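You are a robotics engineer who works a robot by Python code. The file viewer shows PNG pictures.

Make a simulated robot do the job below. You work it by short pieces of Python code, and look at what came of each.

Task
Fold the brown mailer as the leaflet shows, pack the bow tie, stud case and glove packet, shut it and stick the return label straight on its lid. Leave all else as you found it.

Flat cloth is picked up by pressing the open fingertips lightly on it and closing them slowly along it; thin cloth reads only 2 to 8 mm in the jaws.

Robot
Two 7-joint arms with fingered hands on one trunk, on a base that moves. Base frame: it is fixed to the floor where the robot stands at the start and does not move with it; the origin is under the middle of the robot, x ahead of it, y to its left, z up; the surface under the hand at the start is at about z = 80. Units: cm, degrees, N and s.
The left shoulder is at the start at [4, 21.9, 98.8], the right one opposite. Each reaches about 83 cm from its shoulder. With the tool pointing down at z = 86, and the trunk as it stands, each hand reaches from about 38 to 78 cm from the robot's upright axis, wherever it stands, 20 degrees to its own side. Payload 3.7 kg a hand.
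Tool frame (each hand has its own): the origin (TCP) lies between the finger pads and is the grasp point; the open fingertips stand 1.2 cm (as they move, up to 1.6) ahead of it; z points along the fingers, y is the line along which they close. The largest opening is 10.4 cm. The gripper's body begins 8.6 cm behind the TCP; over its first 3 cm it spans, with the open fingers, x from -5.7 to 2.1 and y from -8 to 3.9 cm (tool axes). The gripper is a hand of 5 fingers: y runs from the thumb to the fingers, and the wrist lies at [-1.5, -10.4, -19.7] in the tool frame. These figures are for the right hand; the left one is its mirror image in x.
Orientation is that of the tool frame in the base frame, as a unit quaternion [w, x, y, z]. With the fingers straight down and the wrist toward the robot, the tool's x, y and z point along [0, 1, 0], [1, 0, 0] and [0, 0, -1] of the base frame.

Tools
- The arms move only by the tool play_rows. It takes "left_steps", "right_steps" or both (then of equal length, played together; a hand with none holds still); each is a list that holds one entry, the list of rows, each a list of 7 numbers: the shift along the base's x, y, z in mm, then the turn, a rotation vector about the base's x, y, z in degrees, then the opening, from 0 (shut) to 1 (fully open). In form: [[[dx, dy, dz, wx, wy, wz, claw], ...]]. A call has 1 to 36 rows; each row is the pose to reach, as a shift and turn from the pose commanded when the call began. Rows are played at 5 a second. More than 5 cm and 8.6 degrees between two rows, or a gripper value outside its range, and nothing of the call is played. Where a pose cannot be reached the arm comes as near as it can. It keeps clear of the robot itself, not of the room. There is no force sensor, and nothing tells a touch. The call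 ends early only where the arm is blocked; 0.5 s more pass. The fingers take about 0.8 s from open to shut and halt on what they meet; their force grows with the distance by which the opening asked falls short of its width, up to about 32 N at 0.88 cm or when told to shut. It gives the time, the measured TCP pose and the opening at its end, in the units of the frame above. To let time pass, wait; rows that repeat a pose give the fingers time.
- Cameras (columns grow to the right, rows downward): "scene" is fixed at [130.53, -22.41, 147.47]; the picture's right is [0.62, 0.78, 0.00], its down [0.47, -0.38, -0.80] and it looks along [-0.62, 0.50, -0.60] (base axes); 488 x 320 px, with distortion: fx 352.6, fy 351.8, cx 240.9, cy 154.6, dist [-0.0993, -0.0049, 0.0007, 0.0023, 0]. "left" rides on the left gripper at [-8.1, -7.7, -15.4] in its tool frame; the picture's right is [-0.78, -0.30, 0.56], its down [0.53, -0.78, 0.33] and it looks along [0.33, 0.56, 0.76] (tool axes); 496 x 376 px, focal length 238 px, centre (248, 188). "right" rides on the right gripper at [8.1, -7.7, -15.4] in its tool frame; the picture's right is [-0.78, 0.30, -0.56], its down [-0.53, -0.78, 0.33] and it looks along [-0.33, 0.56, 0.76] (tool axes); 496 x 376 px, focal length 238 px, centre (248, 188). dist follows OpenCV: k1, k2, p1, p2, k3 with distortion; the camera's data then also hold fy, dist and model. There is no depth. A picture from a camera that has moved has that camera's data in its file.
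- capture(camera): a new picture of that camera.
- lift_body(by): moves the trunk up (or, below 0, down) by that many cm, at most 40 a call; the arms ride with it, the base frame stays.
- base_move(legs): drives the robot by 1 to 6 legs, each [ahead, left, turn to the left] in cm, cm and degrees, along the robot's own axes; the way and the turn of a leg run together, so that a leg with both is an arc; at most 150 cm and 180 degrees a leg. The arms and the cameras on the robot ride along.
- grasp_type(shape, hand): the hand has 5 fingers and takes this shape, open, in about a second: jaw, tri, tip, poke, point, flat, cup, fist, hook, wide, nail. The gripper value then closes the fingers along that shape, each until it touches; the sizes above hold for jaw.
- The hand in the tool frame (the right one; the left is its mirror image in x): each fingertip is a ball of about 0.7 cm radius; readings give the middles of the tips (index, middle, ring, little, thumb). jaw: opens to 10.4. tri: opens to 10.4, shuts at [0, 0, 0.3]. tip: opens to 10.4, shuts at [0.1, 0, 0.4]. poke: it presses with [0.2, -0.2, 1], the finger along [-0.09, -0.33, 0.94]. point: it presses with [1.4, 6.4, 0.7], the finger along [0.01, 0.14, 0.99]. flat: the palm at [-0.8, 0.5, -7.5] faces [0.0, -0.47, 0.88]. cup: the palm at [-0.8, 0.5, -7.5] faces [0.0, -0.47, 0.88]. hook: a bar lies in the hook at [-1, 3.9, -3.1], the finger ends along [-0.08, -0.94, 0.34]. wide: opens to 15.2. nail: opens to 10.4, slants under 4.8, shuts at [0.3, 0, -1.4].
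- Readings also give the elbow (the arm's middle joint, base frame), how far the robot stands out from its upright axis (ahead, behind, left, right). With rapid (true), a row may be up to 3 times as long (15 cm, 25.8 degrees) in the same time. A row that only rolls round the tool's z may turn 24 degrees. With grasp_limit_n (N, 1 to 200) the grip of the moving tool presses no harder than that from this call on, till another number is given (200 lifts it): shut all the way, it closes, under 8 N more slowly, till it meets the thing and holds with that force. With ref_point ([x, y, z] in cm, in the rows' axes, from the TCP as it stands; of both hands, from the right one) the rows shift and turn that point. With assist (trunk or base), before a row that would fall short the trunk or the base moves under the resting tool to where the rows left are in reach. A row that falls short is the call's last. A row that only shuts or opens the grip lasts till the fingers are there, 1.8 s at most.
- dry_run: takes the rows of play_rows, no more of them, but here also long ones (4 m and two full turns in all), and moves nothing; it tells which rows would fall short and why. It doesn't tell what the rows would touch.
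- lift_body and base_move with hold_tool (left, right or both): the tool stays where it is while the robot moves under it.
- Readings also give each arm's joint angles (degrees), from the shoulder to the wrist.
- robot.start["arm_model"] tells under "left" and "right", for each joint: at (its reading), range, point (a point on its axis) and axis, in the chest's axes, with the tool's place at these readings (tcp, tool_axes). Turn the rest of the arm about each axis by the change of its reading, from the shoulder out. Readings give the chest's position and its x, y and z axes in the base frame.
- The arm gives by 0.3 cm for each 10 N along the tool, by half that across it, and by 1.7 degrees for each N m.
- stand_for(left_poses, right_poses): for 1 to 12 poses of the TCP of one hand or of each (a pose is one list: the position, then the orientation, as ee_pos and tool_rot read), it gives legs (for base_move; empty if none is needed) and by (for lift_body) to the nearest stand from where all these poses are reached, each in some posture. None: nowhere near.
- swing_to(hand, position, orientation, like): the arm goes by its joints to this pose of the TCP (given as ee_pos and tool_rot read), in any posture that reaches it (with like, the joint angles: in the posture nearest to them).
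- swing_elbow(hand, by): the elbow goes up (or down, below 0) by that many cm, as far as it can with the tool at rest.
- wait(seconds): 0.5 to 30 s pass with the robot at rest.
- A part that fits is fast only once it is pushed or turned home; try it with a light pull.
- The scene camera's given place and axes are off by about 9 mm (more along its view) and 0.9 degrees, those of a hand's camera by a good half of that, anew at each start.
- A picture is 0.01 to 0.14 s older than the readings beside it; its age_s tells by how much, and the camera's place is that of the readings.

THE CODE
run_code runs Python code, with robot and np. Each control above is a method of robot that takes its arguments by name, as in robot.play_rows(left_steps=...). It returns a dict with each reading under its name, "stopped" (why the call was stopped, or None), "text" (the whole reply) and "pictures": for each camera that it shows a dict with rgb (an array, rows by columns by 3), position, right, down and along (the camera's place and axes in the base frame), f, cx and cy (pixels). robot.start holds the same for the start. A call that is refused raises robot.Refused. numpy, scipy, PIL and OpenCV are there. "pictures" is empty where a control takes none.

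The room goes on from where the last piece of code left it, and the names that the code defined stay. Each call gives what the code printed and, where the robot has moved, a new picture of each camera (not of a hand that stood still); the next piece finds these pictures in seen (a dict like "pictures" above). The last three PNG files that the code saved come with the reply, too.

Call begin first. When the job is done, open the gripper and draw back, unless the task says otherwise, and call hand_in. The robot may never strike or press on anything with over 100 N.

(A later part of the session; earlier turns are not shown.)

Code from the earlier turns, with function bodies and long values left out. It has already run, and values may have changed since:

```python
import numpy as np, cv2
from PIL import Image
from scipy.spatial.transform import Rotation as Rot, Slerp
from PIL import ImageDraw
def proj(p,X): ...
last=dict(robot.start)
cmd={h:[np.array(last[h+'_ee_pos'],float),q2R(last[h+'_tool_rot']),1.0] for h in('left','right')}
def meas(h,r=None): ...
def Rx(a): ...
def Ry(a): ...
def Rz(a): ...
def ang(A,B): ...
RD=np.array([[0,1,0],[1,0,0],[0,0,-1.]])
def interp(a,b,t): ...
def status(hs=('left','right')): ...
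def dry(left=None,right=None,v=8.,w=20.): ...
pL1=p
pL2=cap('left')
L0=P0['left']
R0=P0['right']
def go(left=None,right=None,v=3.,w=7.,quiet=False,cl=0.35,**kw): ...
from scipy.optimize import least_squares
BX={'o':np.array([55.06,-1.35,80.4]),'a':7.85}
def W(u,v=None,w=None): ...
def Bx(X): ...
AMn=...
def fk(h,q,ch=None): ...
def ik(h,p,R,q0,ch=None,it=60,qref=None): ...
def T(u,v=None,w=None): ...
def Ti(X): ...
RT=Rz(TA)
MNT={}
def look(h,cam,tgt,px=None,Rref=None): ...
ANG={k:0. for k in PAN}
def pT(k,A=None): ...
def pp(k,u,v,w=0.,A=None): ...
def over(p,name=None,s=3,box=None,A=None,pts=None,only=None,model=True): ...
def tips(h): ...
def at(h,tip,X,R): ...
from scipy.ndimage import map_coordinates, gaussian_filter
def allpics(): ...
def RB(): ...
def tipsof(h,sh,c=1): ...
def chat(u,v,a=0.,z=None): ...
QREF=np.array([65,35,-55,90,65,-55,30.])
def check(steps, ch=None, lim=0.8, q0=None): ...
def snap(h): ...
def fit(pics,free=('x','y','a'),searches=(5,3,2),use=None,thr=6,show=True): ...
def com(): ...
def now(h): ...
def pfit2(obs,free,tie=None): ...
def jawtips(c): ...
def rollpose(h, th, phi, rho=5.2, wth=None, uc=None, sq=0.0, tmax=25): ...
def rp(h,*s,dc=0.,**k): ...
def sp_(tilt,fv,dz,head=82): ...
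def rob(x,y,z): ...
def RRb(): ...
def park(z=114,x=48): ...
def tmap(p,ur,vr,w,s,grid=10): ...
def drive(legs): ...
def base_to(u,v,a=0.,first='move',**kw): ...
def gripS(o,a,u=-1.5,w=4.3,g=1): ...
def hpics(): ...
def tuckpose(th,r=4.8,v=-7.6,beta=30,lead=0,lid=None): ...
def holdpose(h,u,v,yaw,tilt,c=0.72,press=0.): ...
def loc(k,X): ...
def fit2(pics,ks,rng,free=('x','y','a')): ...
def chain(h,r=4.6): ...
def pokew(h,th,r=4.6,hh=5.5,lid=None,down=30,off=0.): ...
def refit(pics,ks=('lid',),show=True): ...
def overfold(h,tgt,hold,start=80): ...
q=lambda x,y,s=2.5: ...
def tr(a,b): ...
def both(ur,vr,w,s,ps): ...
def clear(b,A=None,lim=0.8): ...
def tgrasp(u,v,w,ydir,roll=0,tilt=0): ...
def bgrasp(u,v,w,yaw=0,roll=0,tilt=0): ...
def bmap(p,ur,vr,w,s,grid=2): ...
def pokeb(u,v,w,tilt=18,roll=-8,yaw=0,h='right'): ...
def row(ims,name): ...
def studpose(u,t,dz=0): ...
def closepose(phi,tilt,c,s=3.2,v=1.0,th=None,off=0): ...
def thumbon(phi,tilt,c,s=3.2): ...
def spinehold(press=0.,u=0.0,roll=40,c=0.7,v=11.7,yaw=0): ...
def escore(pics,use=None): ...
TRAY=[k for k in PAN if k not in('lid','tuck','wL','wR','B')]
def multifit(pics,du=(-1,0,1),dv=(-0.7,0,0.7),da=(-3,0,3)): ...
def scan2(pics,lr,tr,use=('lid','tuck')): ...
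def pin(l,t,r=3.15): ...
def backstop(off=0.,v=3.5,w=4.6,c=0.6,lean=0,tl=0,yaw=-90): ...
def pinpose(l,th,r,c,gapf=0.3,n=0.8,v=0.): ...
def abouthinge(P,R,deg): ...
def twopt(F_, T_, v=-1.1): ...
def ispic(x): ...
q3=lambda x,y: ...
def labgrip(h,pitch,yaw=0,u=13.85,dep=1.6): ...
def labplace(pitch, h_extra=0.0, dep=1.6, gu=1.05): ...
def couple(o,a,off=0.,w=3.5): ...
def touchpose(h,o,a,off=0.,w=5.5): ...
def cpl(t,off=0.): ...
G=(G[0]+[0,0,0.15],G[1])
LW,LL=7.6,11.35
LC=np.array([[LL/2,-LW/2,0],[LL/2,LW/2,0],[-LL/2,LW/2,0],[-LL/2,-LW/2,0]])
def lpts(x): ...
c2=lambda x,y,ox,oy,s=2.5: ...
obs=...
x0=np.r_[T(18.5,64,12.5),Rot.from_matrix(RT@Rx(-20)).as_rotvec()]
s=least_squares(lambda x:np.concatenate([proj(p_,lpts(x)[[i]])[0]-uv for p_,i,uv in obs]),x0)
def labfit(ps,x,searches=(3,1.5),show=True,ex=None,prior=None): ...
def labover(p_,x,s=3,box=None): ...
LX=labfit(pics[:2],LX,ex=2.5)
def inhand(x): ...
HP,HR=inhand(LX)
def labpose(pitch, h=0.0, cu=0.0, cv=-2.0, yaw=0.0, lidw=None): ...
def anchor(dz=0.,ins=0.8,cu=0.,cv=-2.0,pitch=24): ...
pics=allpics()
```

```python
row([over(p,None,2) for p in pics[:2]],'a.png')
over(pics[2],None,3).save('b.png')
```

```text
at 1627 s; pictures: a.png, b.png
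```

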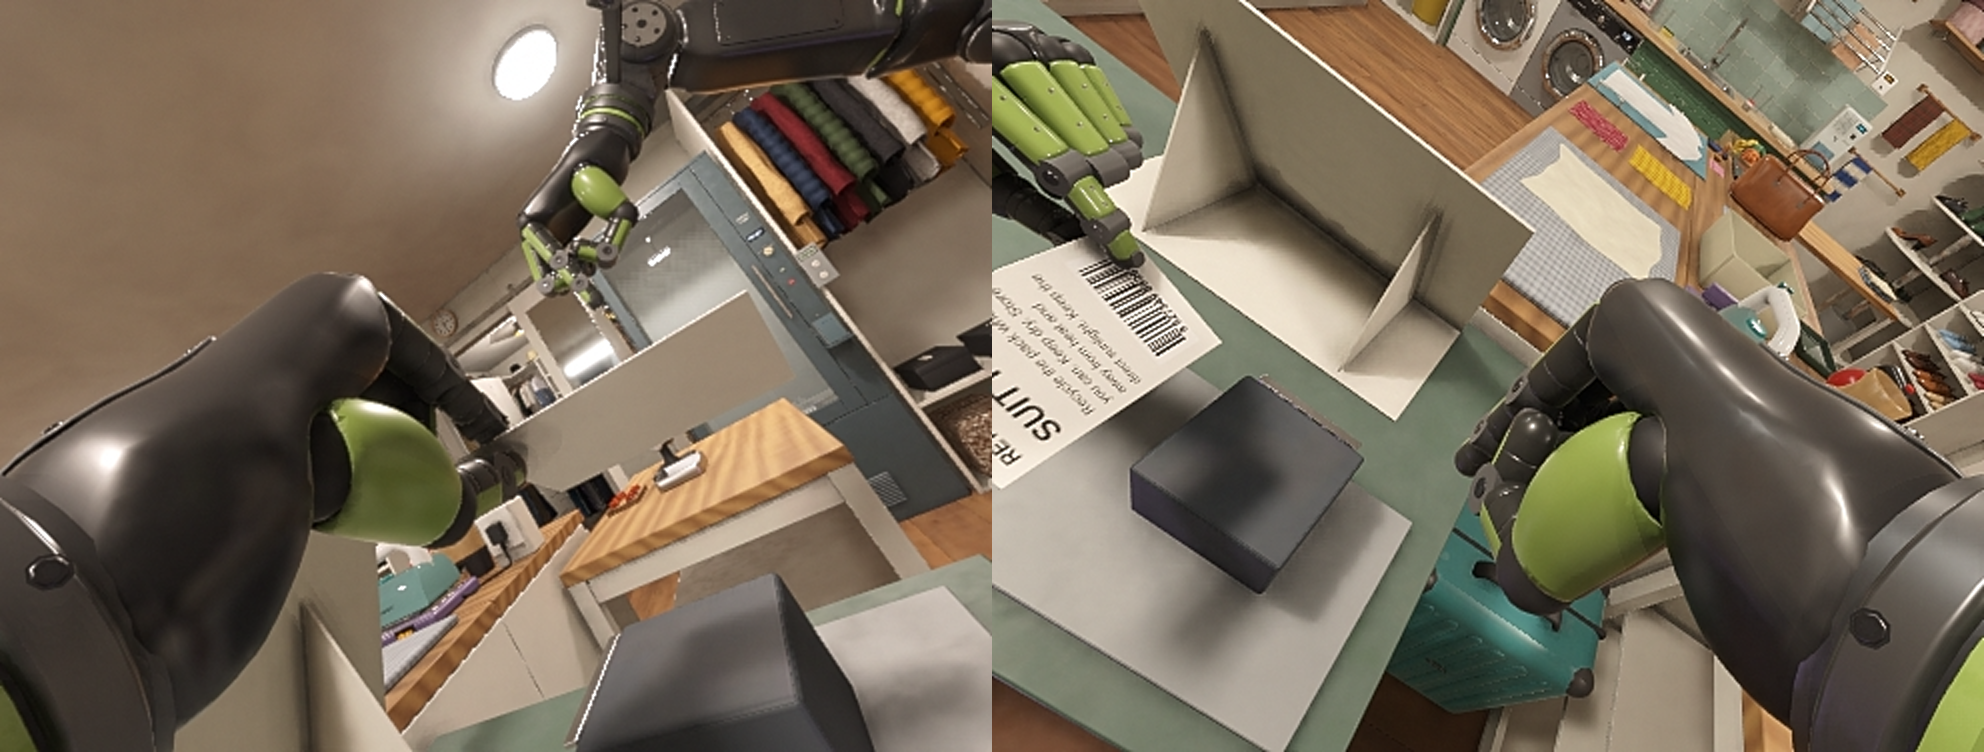

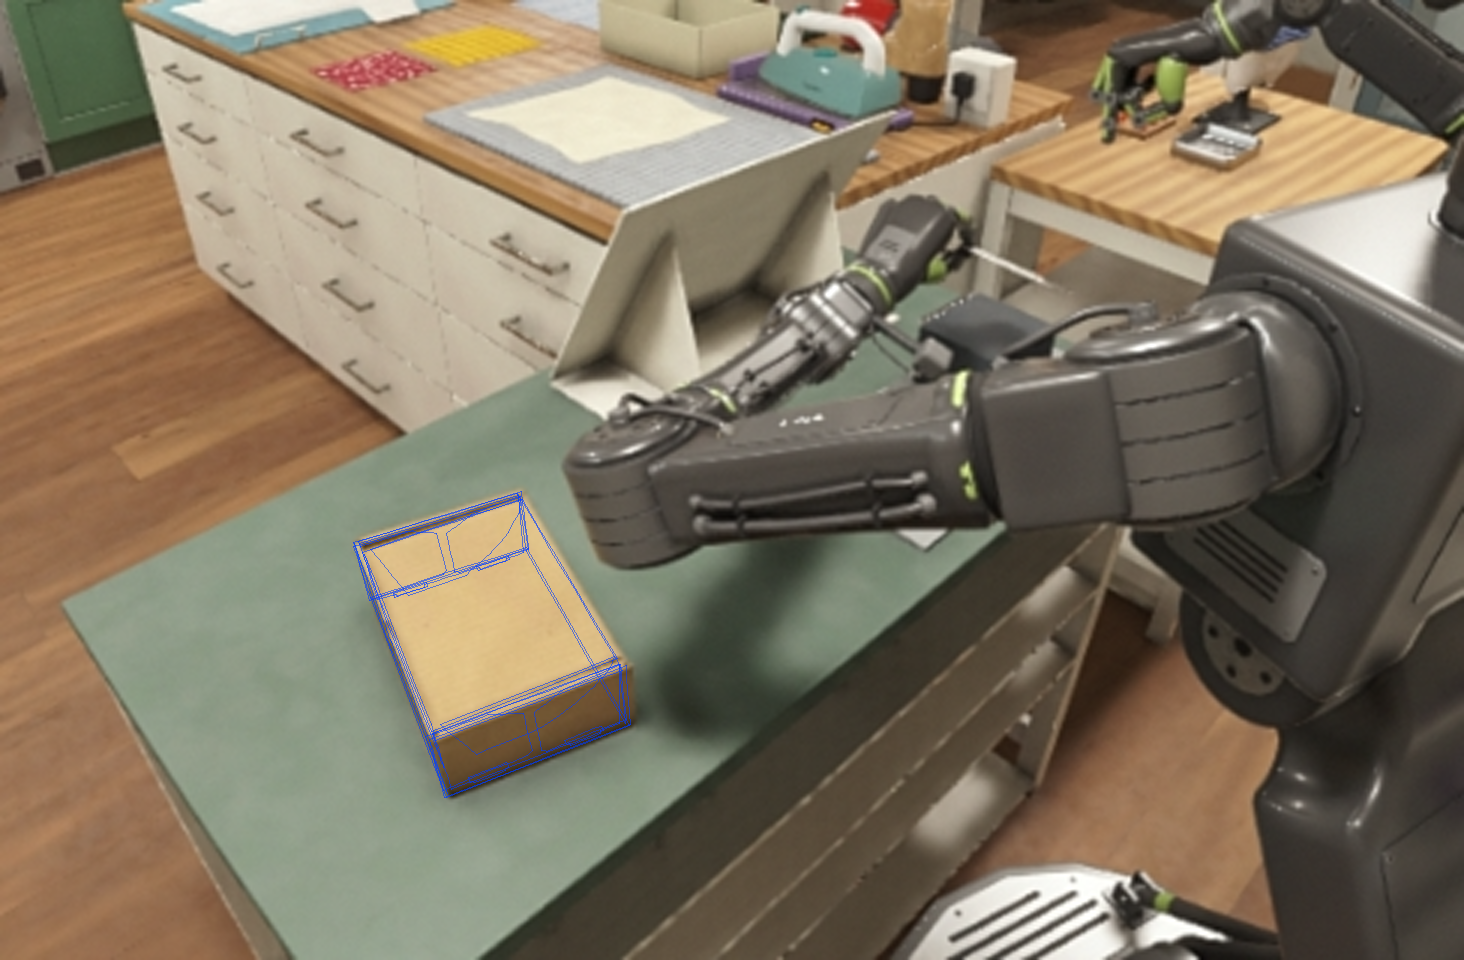

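```python
import os,glob
print(os.getcwd()); print(sorted(glob.glob('*.png'),key=os.path.getmtime))
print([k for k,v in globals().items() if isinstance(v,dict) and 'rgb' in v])
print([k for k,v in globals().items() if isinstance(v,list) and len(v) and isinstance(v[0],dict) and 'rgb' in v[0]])
for pitch in (24,):
    P,R=labpose(pitch,0); print(Ti(P), (RT.T@R).round(2))
P,R=meas('left')[:2]; print(Ti(P),(RT.T@R).round(2))
```

```text
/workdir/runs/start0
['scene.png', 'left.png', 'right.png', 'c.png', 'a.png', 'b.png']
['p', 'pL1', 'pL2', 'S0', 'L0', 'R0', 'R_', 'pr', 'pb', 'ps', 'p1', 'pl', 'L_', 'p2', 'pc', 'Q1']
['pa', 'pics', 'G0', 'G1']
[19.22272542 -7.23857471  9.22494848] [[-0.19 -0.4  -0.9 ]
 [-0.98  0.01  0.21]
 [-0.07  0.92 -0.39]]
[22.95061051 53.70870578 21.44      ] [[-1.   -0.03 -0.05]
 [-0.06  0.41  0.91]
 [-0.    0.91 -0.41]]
at 1627 s; pictures: none, as the robot has not moved
```

```python
row([over(p,None,2,model=False) for p in (pL1,pL2)],'a.png')
row([over(p,None,1.5,model=False) for p in (L0,R0)],'b.png')
```

```text
at 1627 s; pictures: a.png, b.png
```

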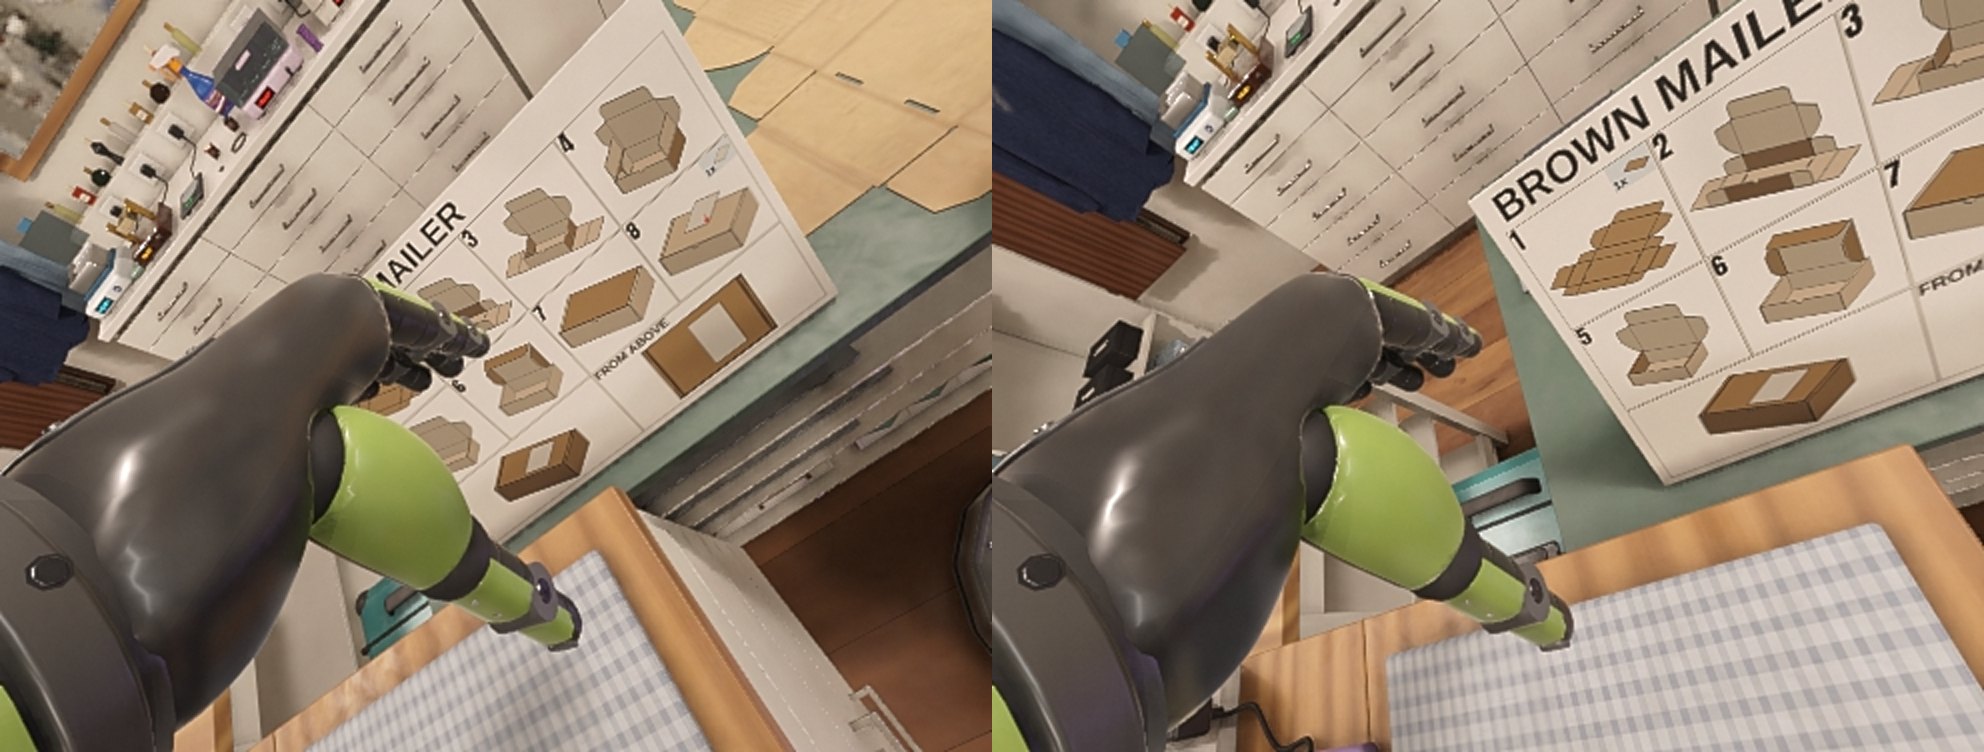

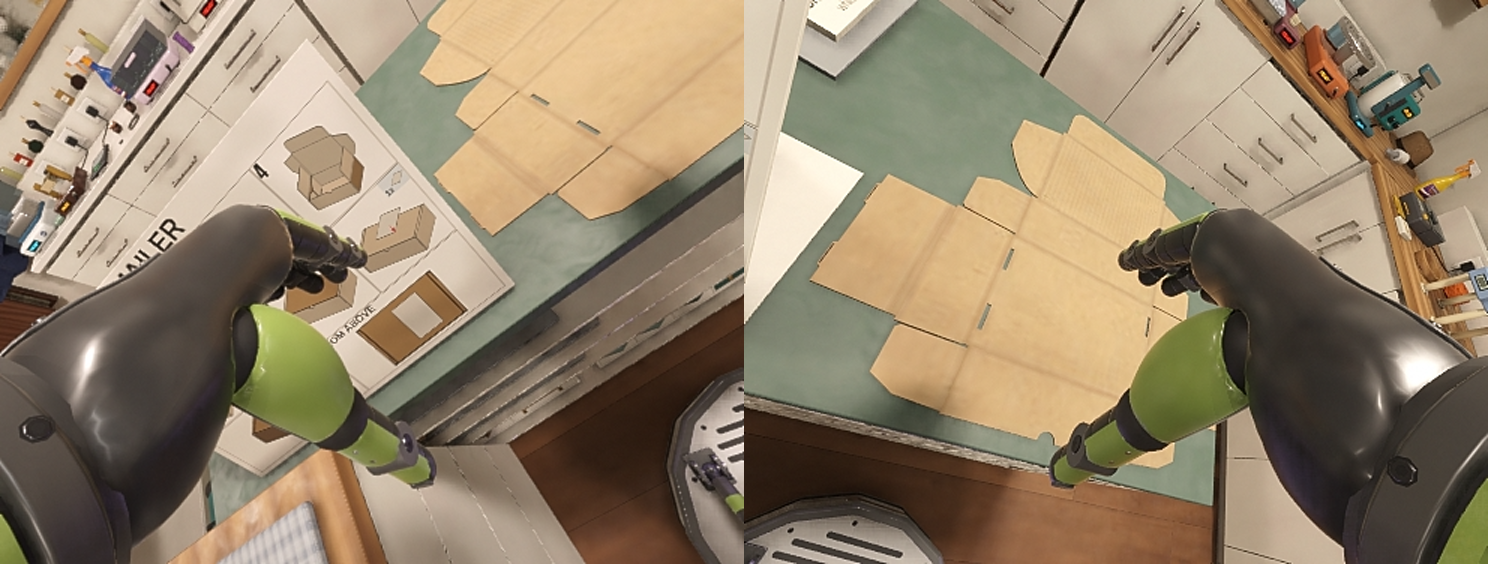

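```python
over(pL1,'a.png',10,(305,125,400,210),model=False)
# rectify by the four corners of the drawn lid
q=np.float32([[643,353],[741,274],[777,327],[679,398]])/2-0.25
Hm=cv2.getPerspectiveTransform(q,np.float32([[100,100],[100+24*30,100],[100+24*30,100+15.3*30],[100,100+15.3*30]]))
I=cv2.warpPerspective(pL1['rgb'],Hm,(920,660),flags=cv2.INTER_CUBIC); Image.fromarray(I).save('b.png')
```

```text
at 1627 s; pictures: a.png, b.png
```

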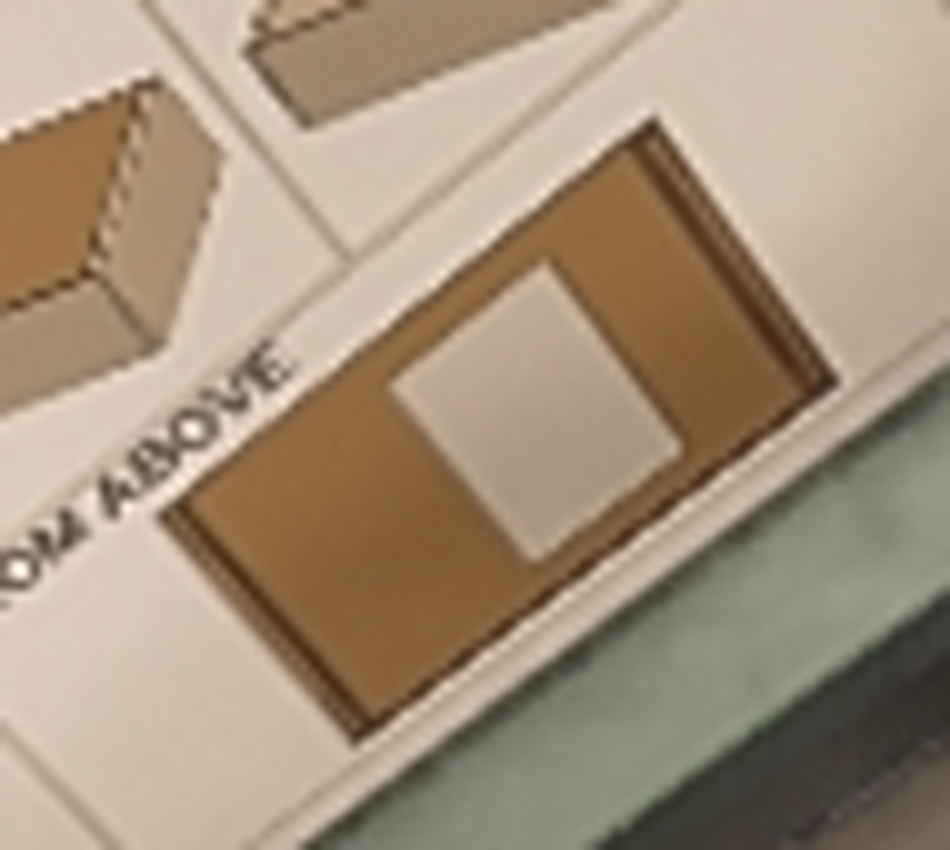

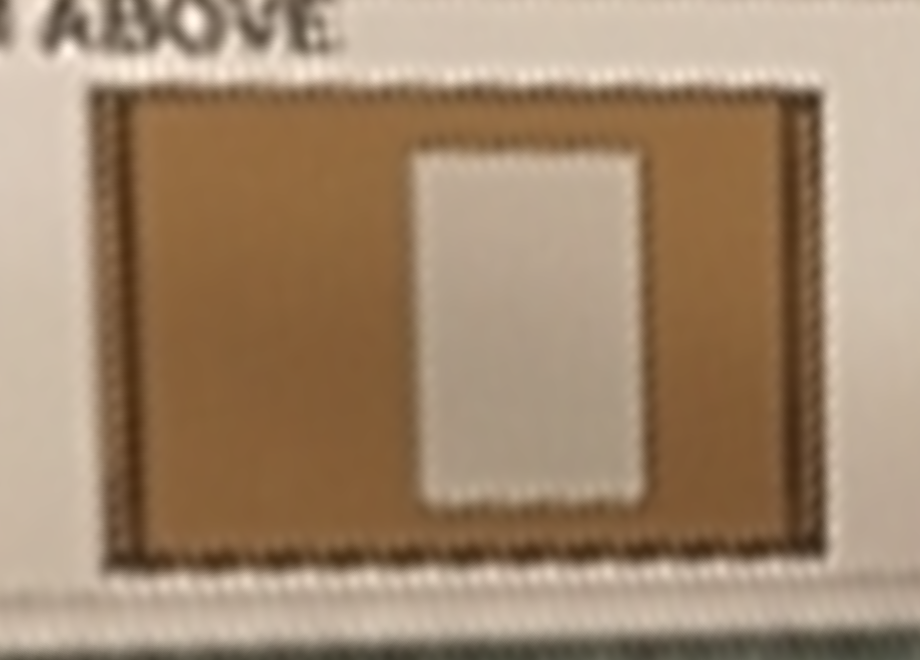

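```python
PL,RL=labpose(24,0,cv=-2.2); PA,RA=anchor(0,cv=-2.2)
print(AMn['left']['rg'].tolist(), QREF)
for (u,v,a,z) in [(72,10,180,116.6),(75,14,175,116.6),(72,18,180,116.6),(70,20,190,116.6),(78,5,180,116.6),(72,14,180,108),(72,22,190,110),(70,26,195,112)]:
    print((u,v,a,z),end=' ')
    check([{'left':(PL,RL,'tip',0),'right':(PA,RA,'poke',0)}],chat(u,v,a,z),1.5)
    q,e=ik('left',PL,RL,last['left_joint angles'],chat(u,v,a,z),qref=QREF,it=45); print('     elbow',Ti(fk('left',q,chat(u,v,a,z))[2][3]).round(1))
```

```text
[[-66.0, 170.0], [-23.0, 147.0], [-147.0, 147.0], [2.0, 144.0], [-164.0, 164.0], [-115.0, 115.0], [-172.0, 172.0]] [ 65.  35. -55.  90.  65. -55.  30.]
(72, 10, 180, 116.6) 0   L [-7, 13, -9, 107, 30, 7, -13] {'lid': ('th1', 0.5), 'eFR': ('th1', 1.0), 'SR': ('th1', 1.0), 'spR': ('th1', 0.6), 'IR': ('th1', 0.7), 'wR': ('th1', 0.7)} R [65, 7, -73, 78, 40, -58, 33] {'lid': ('idx2', 0.3)} M('idx2', 'idx2', 4.6)
     elbow [ 69.7 -18.7   5.3]
(75, 14, 175, 116.6) 0   L [-7, 21, -3, 104, 34, 9, -10] {'lid': ('th1', 0.5), 'eFR': ('th1', 1.0), 'SR': ('th1', 1.0), 'spR': ('th1', 0.6), 'IR': ('th1', 0.7), 'wR': ('th1', 0.7)} R [69, -10, -75, 53, 46, -50, 23] {'lid': ('idx2', 0.3)} M('idx2', 'idx2', 4.6)
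     elbow [ 69.8 -18.6   6.6]
(72, 18, 180, 116.6) 0   L [-8, 28, -7, 104, 37, 13, -7] {'lid': ('th1', 0.5), 'eFR': ('th1', 1.0), 'SR': ('th1', 1.0), 'spR': ('th1', 0.6), 'IR': ('th1', 0.7), 'wR': ('th1', 0.7)} R [68, -7, -75, 62, 39, -55, 34] {'lid': ('idx2', 0.3)} M('idx2', 'idx2', 4.6)
     elbow [ 69.8 -18.5   8.2]
(70, 20, 190, 116.6) 0   L [2, 32, -21, 100, 40, 14, -6] {'lid': ('th1', 0.5), 'eFR': ('th1', 1.0), 'SR': ('th1', 1.0), 'spR': ('th1', 0.6), 'IR': ('th1', 0.7), 'wR': ('th1', 0.7)} R [65, 4, -73, 76, 32, -63, 44] {'lid': ('idx2', 0.3)} M('idx2', 'idx2', 4.6)
     elbow [ 69.7 -18.4   9. ]
(78, 5, 180, 116.6) 0   L [4, 5, -12, 95, 27, 6, -17] {'lid': ('th1', 0.5), 'eFR': ('th1', 1.0), 'SR': ('th1', 1.0), 'spR': ('th1', 0.6), 'IR': ('th1', 0.7), 'wR': ('th1', 0.7)} R [68, 9, -71, 66, 51, -51, 18] {'lid': ('idx2', 0.3)} M('idx2', 'idx2', 4.6)
     elbow [ 69.6 -19.    4.9]
(72, 14, 180, 108) 0   L [-4, 16, -1, 119, 23, -10, -1] {'lid': ('th1', 0.5), 'eFR': ('th1', 1.0), 'SR': ('th1', 1.0), 'spR': ('th1', 0.6), 'IR': ('th1', 0.7), 'wR': ('th1', 0.7)} R [75, 0, -72, 74, 47, -64, 34] {'lid': ('idx2', 0.3)} M('idx2', 'idx2', 4.6)
     elbow [ 68.3 -16.8  -2.8]
(72, 22, 190, 110) 0   L [7, 32, -14, 105, 37, 2, 0] {'lid': ('th1', 0.5), 'eFR': ('th1', 1.0), 'SR': ('th1', 1.0), 'spR': ('th1', 0.6), 'IR': ('th1', 0.7), 'wR': ('th1', 0.7)} R [74, 0, -72, 69, 40, -65, 41] {'lid': ('idx2', 0.3)} M('idx2', 'idx2', 4.6)
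     elbow [ 69.7 -17.1   2.9]
(70, 26, 195, 112) 0   L [13, 40, -27, 99, 44, 13, 2] {'lid': ('th1', 0.5), 'eFR': ('th1', 1.0), 'SR': ('th1', 1.0), 'spR': ('th1', 0.6), 'IR': ('th1', 0.7), 'wR': ('th1', 0.7)} R [72, 0, -73, 70, 35, -67, 47] {'lid': ('idx2', 0.3)} M('idx2', 'idx2', 4.6)
     elbow [ 70.  -17.1   8. ]
at 1627 s; pictures: none, as the robot has not moved
```

```python
P,R=cmd['left'][:2]
go(left=[(P+[0,0,5],R)],v=2)
print(last['stands out'])
base_to(70.5,20,188)
status(); print(Ti(meas('left')[0]).round(1),Ti(meas('right')[0]).round(1),last['chest position'])
print(clear(now('left'),None,6),clear(now('right'),None,6))
pics=allpics(); row([over(p,None,2) for p in pics[:2]],'a.png')
```

```text
left pos [ 70.55  54.82 106.72] err [ 0.02 -0.12 -0.09] rot err 0.3 gap 0.43 J [64.0, 44.6, -77.5, 105.4, 36.4, 17.1, 35.3] elb [85.84, 6.31, 106.66]
[56.7, 34.0, 49.8, 56.6]
base [70.9 20.3  0. ] -172.0 None {} [56.7, 34.0, 49.7, 56.6]
left pos [ 74.28  17.41 106.72] err [0. 0. 0.] rot err 0.0 gap 0.44 J [63.9, 44.6, -77.5, 105.3, 36.4, 17.2, 35.2] elb [109.67, -19.68, 106.77]
right pos [ 66.    36.24 109.55] err [0. 0. 0.] rot err 0.0 gap 0.02 J [75.4, 61.1, -51.9, 104.3, 86.0, -67.5, 14.6] elb [89.51, 69.4, 113.9]
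[21.6 16.  26.3] [16.  35.7 29.1] [122.33, 28.33, 116.7]
{} {}
at 1631 s; pictures: scene, right, left, a.png
```

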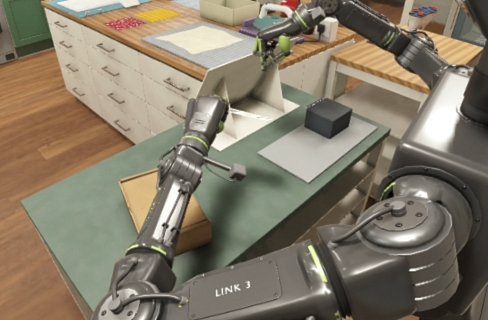

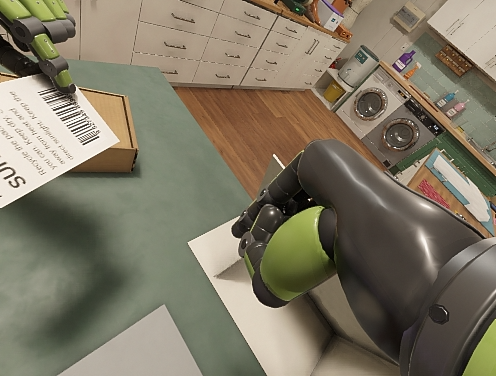

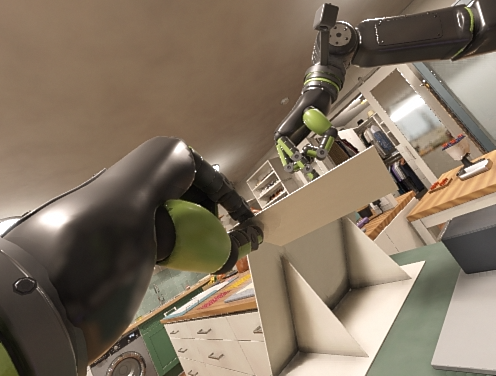

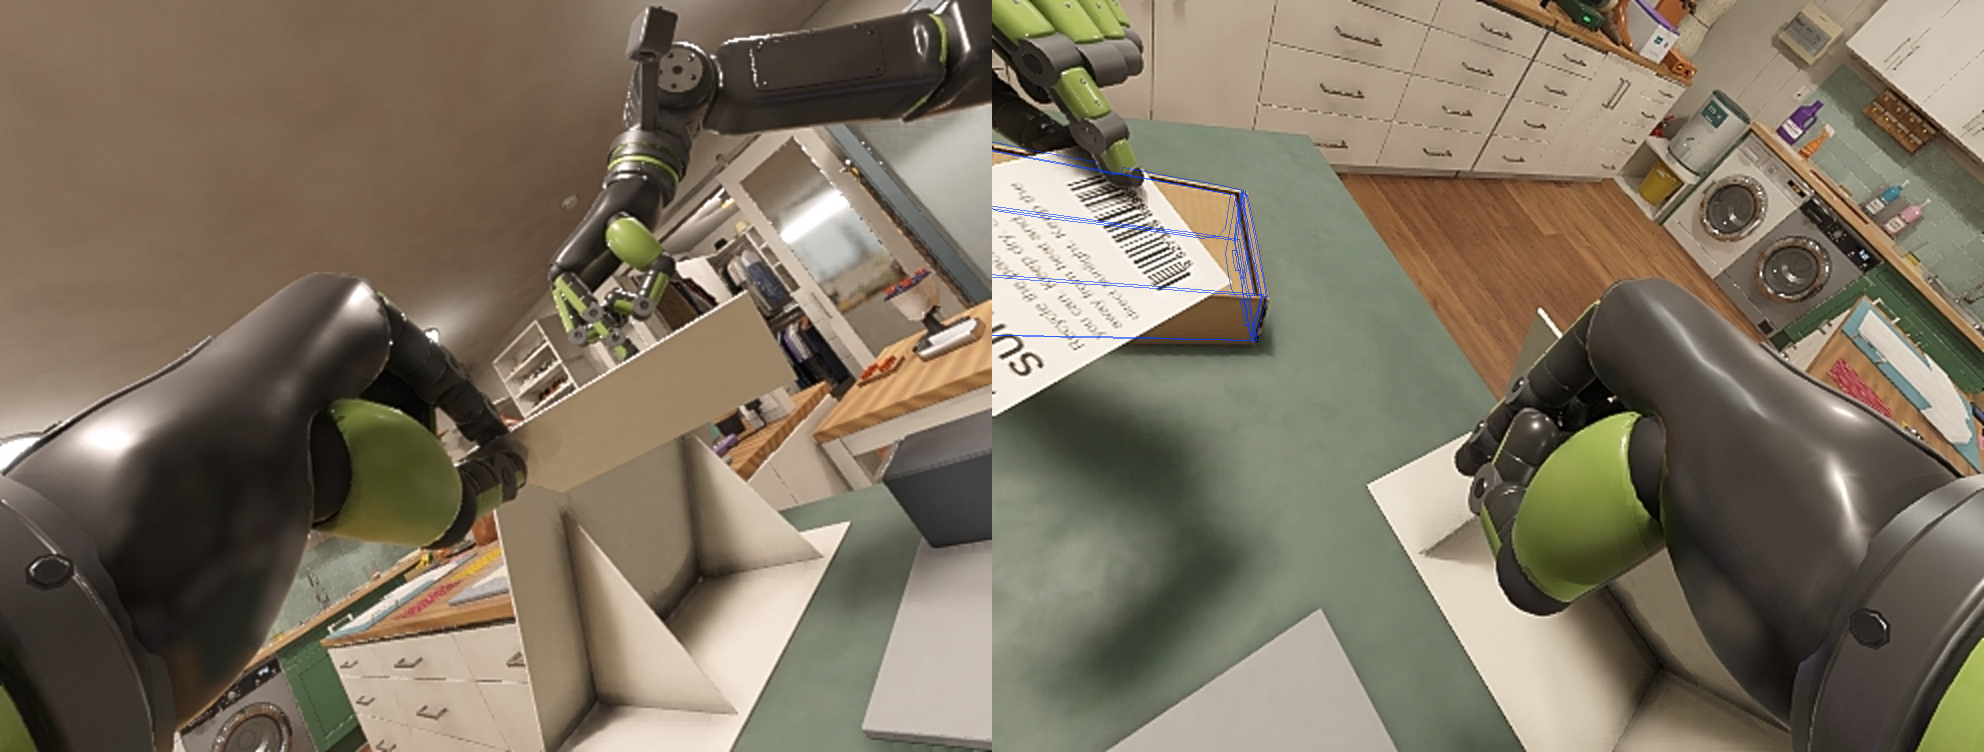

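```python
PL,RL=labpose(24,0,cv=-2.2)
P0,R0_=cmd['left'][:2]
PH=PL+[0,0,12]+RB()@[0,-4,0]
print(dry(left=[(PH,RL),(PL+[0,0,3],RL),(PL,RL),(PL+RB()@[0,-5,0.5],RL)]))
st=[]
for s in np.linspace(0,1,5):
    x=interp([P0,R0_,0],[PH,RL,0],s); st.append({'left':(x[0],x[1],'tip',0),'right':(*cmd['right'][:2],'poke',0)})
check(st,None,4)
```

```text
every row is in reach
left fingertips at the last pose, as now bent (base frame): [[79.9, -6.6, 90.7], [85.6, -8.2, 92.2], [86.4, -9.8, 92.2], [86.8, -11.1, 92.1], [80.3, -6.7, 89.7]]
0   L [65, 45, -79, 105, 39, 18, 33] {} R [71, 59, -45, 104, 84, -71, 14] {} M('idx2', 'idx2', 18.3)
1   L [44, 51, -58, 113, 47, 9, 17] {} R [71, 59, -45, 104, 84, -71, 14] {} M('idx2', 'idx2', 24.4)
2   L [20, 48, -32, 119, 45, 1, 10] {} R [71, 59, -45, 104, 84, -71, 14] {} M('idx2', 'idx2', 30.6)
3   L [4, 40, -13, 122, 39, -5, 7] {} R [71, 59, -45, 104, 84, -71, 14] {} M('upper', 'upper', 34.2)
4   L [-4, 31, -1, 123, 34, -10, 4] {} R [71, 59, -45, 104, 84, -71, 14] {} M('upper', 'upper', 34.2)
at 1631 s; pictures: scene
```

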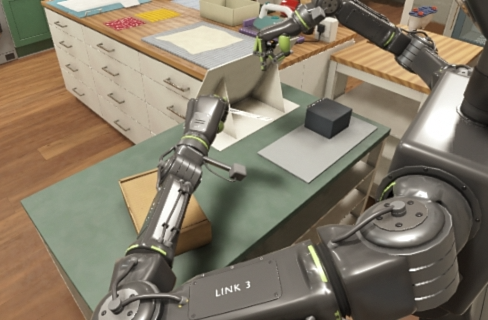

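```python
go(left=[(PH,RL)],v=2,w=4)
print(Ti(np.array(last['left_elbow'])) if 'left_elbow' in last else [k for k in last])
PA,RA=anchor(0,cv=-2.2); print(Ti(PA),Ti(PA+RA@MNT['right'][0]))
Rr=cmd['right'][1]; print((RT.T@Rr).round(2),(RT.T@RA).round(2),ang(Rr,RA))
pics=allpics(); row([over(p,None,2) for p in pics[:2]],'a.png')
```

```text
left pos [ 79.42  -6.52 101.81] err [0.18 0.05 0.19] rot err 0.2 gap 0.45 J [-4.2, 31.5, -1.2, 123.3, 28.9, -9.4, 9.5] elb [128.74, -9.8, 89.62]
[ 71.83544492 -18.43403789   9.22      ]
[15.76423084 -0.97124087  8.09417209] [28.47097693 -1.3180731  22.32956852]
[[ 0.6  -0.79 -0.07]
 [-0.78 -0.58 -0.23]
 [ 0.14  0.19 -0.97]] [[ 0.61 -0.78 -0.11]
 [-0.79 -0.61 -0.09]
 [ 0.    0.14 -0.99]] 8.822073659201743
at 1635 s; pictures: scene, left, a.png
```

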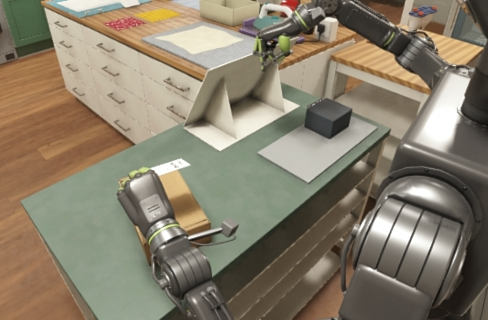

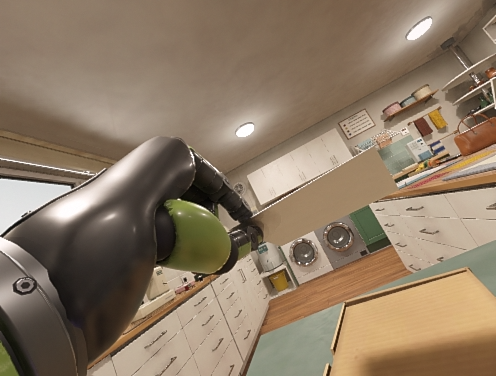

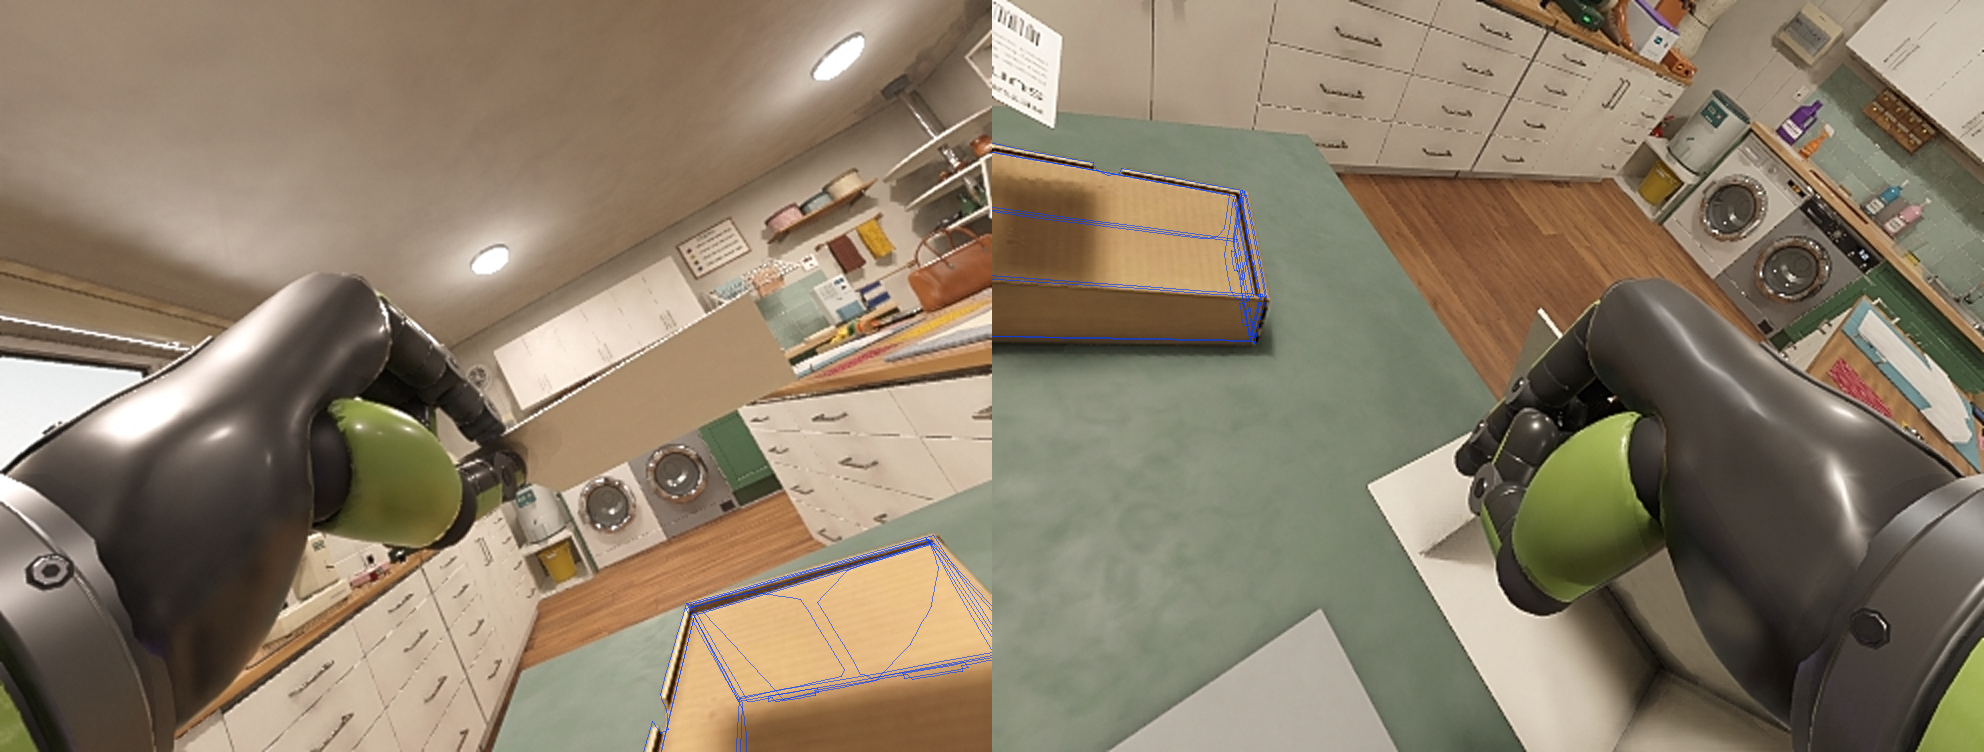

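```python
def predict(h,P,R,X):
    c=P+R@MNT[h][0]; d=(X-c)@R@MNT[h][1].T; return (d[:,:2]/d[:,2:]*238.3+[248,188]).round().astype(int).tolist()
BC=W(np.array([[7.65,12,7],[7.65,-12,7],[-7.65,-12,7],[-7.65,12,7]]))
PLf,RLf=meas('left')[:2]; LX=np.r_[PLf+RLf@HP,Rot.from_matrix(RLf@HR).as_rotvec()]
for cam,px in [((22,24,38),(125,190)),((30,20,38),(125,170)),((14,22,38),(125,190))]:
    P,R=look('right',T(*cam),W(np.array([0,-2,9.])),px,RA)
    print(Ti(P).round(1),round(ang(R,RA)),predict('right',P,R,BC),predict('right',P,R,lpts(LX)))
    check([{'left':(*cmd['left'][:2],'tip',0),'right':(P,R,'poke',0)}],None,4)
```

```text
[12.8 16.8 22.9] 26 [[223, 239], [23, 247], [61, 160], [211, 170]] [[2, 129], [104, 164], [120, 108], [49, 74]]
0   L [-4, 30, -1, 123, 33, -10, 4] {} R [67, 31, -50, 84, 83, -62, 8] {} M('idx2', 'idx2', 25.1)
[17.8 16.5 23.7] 12 [[220, 222], [20, 227], [43, 130], [202, 154]] [[41, 106], [134, 149], [130, 85], [59, 37]]
0   L [-4, 30, -1, 123, 33, -10, 4] {} R [71, 36, -58, 106, 62, -66, 33] {} M('idx2', 'idx2', 23.3)
[ 8.6 14.7 21.2] 33 [[225, 244], [28, 249], [72, 159], [222, 163]] [[-38, 145], [75, 173], [108, 105], [30, 75]]
0   L [-4, 30, -1, 123, 33, -10, 4] {} R [75, 14, -46, 49, 88, -75, -11] {'LEAFLET': ('palm', 3.2)} M('idx2', 'idx2', 25.1)
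at 1635 s; pictures: none, as the robot has not moved
```

```python
V=[]
for cam,px in [((30,20,38),(130,175)),((23,22,38),(140,185))]:
    P,R=look('right',T(*cam),W(np.array([0,-2,9.])),px,RA)
    go(right=[(P,R)],v=2.5,w=5); robot.wait(seconds=0.5); V.append(snap('right'))
pl=snap('left'); ps=snap('scene')
pics=V+[pl]
fit(pics,('x','y','a'),use=TRAY,searches=(4,2))
row([over(p,None,3.5,(0,20,270,290)) for p in V],'a.png')
```

```text
right pos [ 70.59  16.91 104.13] err [-0.09 -0.13  0.03] rot err 0.5 gap 0.02 J [72.7, 36.8, -61.2, 105.9, 63.4, -61.9, 33.7] elb [82.96, 58.07, 110.11]
right pos [ 66.9   15.8  102.96] err [-0.14 -0.07  0.18] rot err 0.1 gap 0.02 J [71.6, 31.3, -57.8, 85.0, 84.8, -60.0, 10.7] elb [82.45, 55.44, 109.33]
fit: T [17.1  -0.94  0.  ] yaw 73.4 {} n [50, 55, 22] med 0.50
at 1640 s; pictures: scene, right, a.png
```

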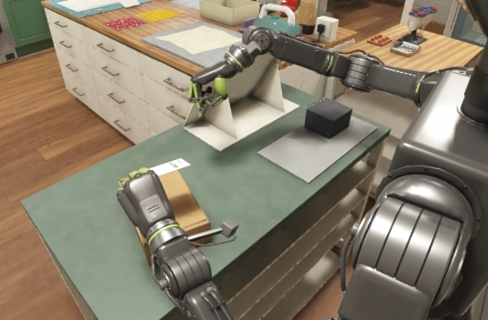

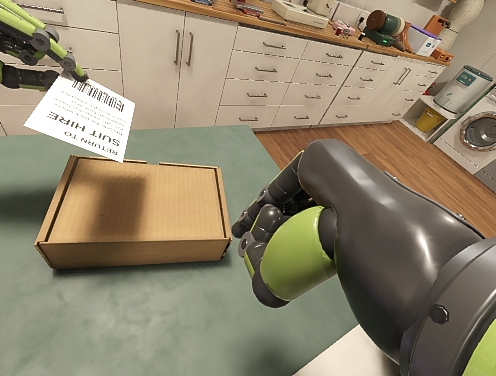

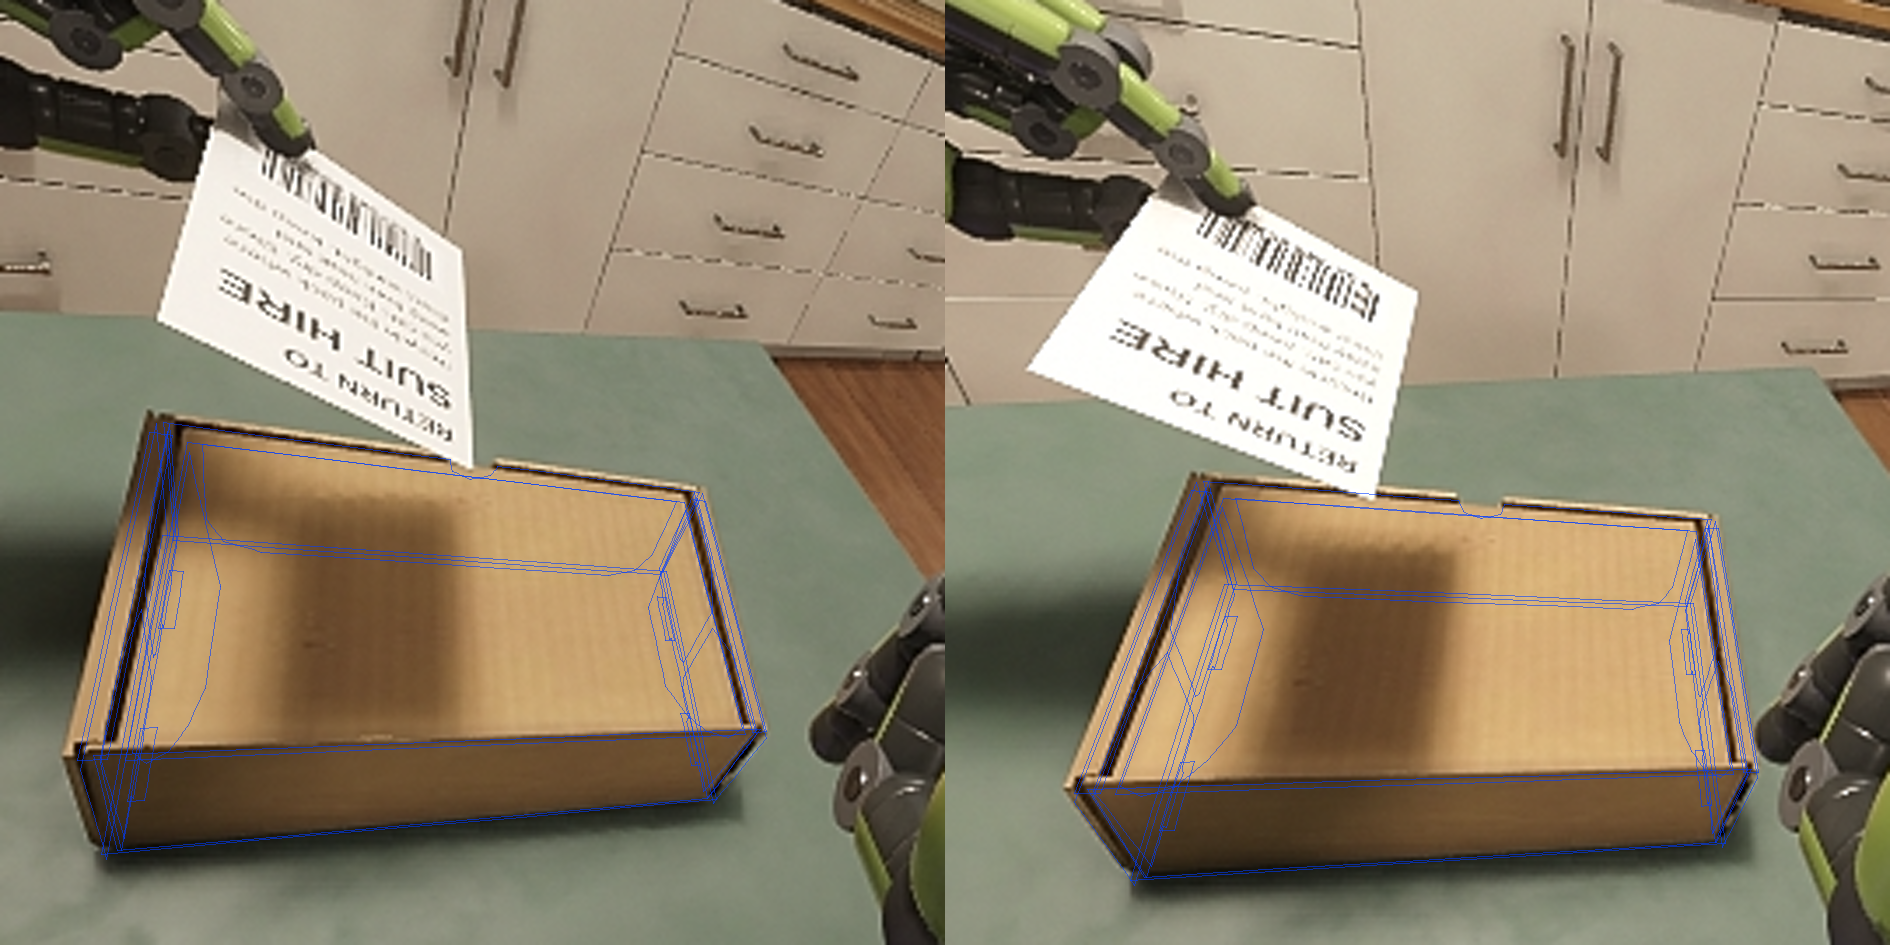

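```python
ims=[bmap(p,(-10,10),(-14,14),7.0,32) for p in V]
row(ims,'a.png'); bmap(pl,(-10,10),(-14,14),7.0,32).save('b.png')
PLf,RLf=meas('left')[:2]; LX=np.r_[PLf+RLf@HP,Rot.from_matrix(RLf@HR).as_rotvec()]
LX2=labfit(V+[pl],LX.copy(),(4,2,1.5),ex=2.5)
hp,hr=inhand(LX2); print(hp,HP,np.degrees(Rot.from_matrix(HR.T@hr).as_rotvec()))
row([labover(V[0],LX2,5,(0,20,170,170)),labover(V[1],LX2,5,(0,30,170,180))],'c.png')
```

```text
labfit n [79, 119, 89] med 0.20
[-4.76522575 -0.1442926   2.36236751] [-4.79514058 -0.36345279  2.02071626] [-3.87502694  0.37007534 -0.03954502]
at 1640 s; pictures: a.png, b.png, c.png
```

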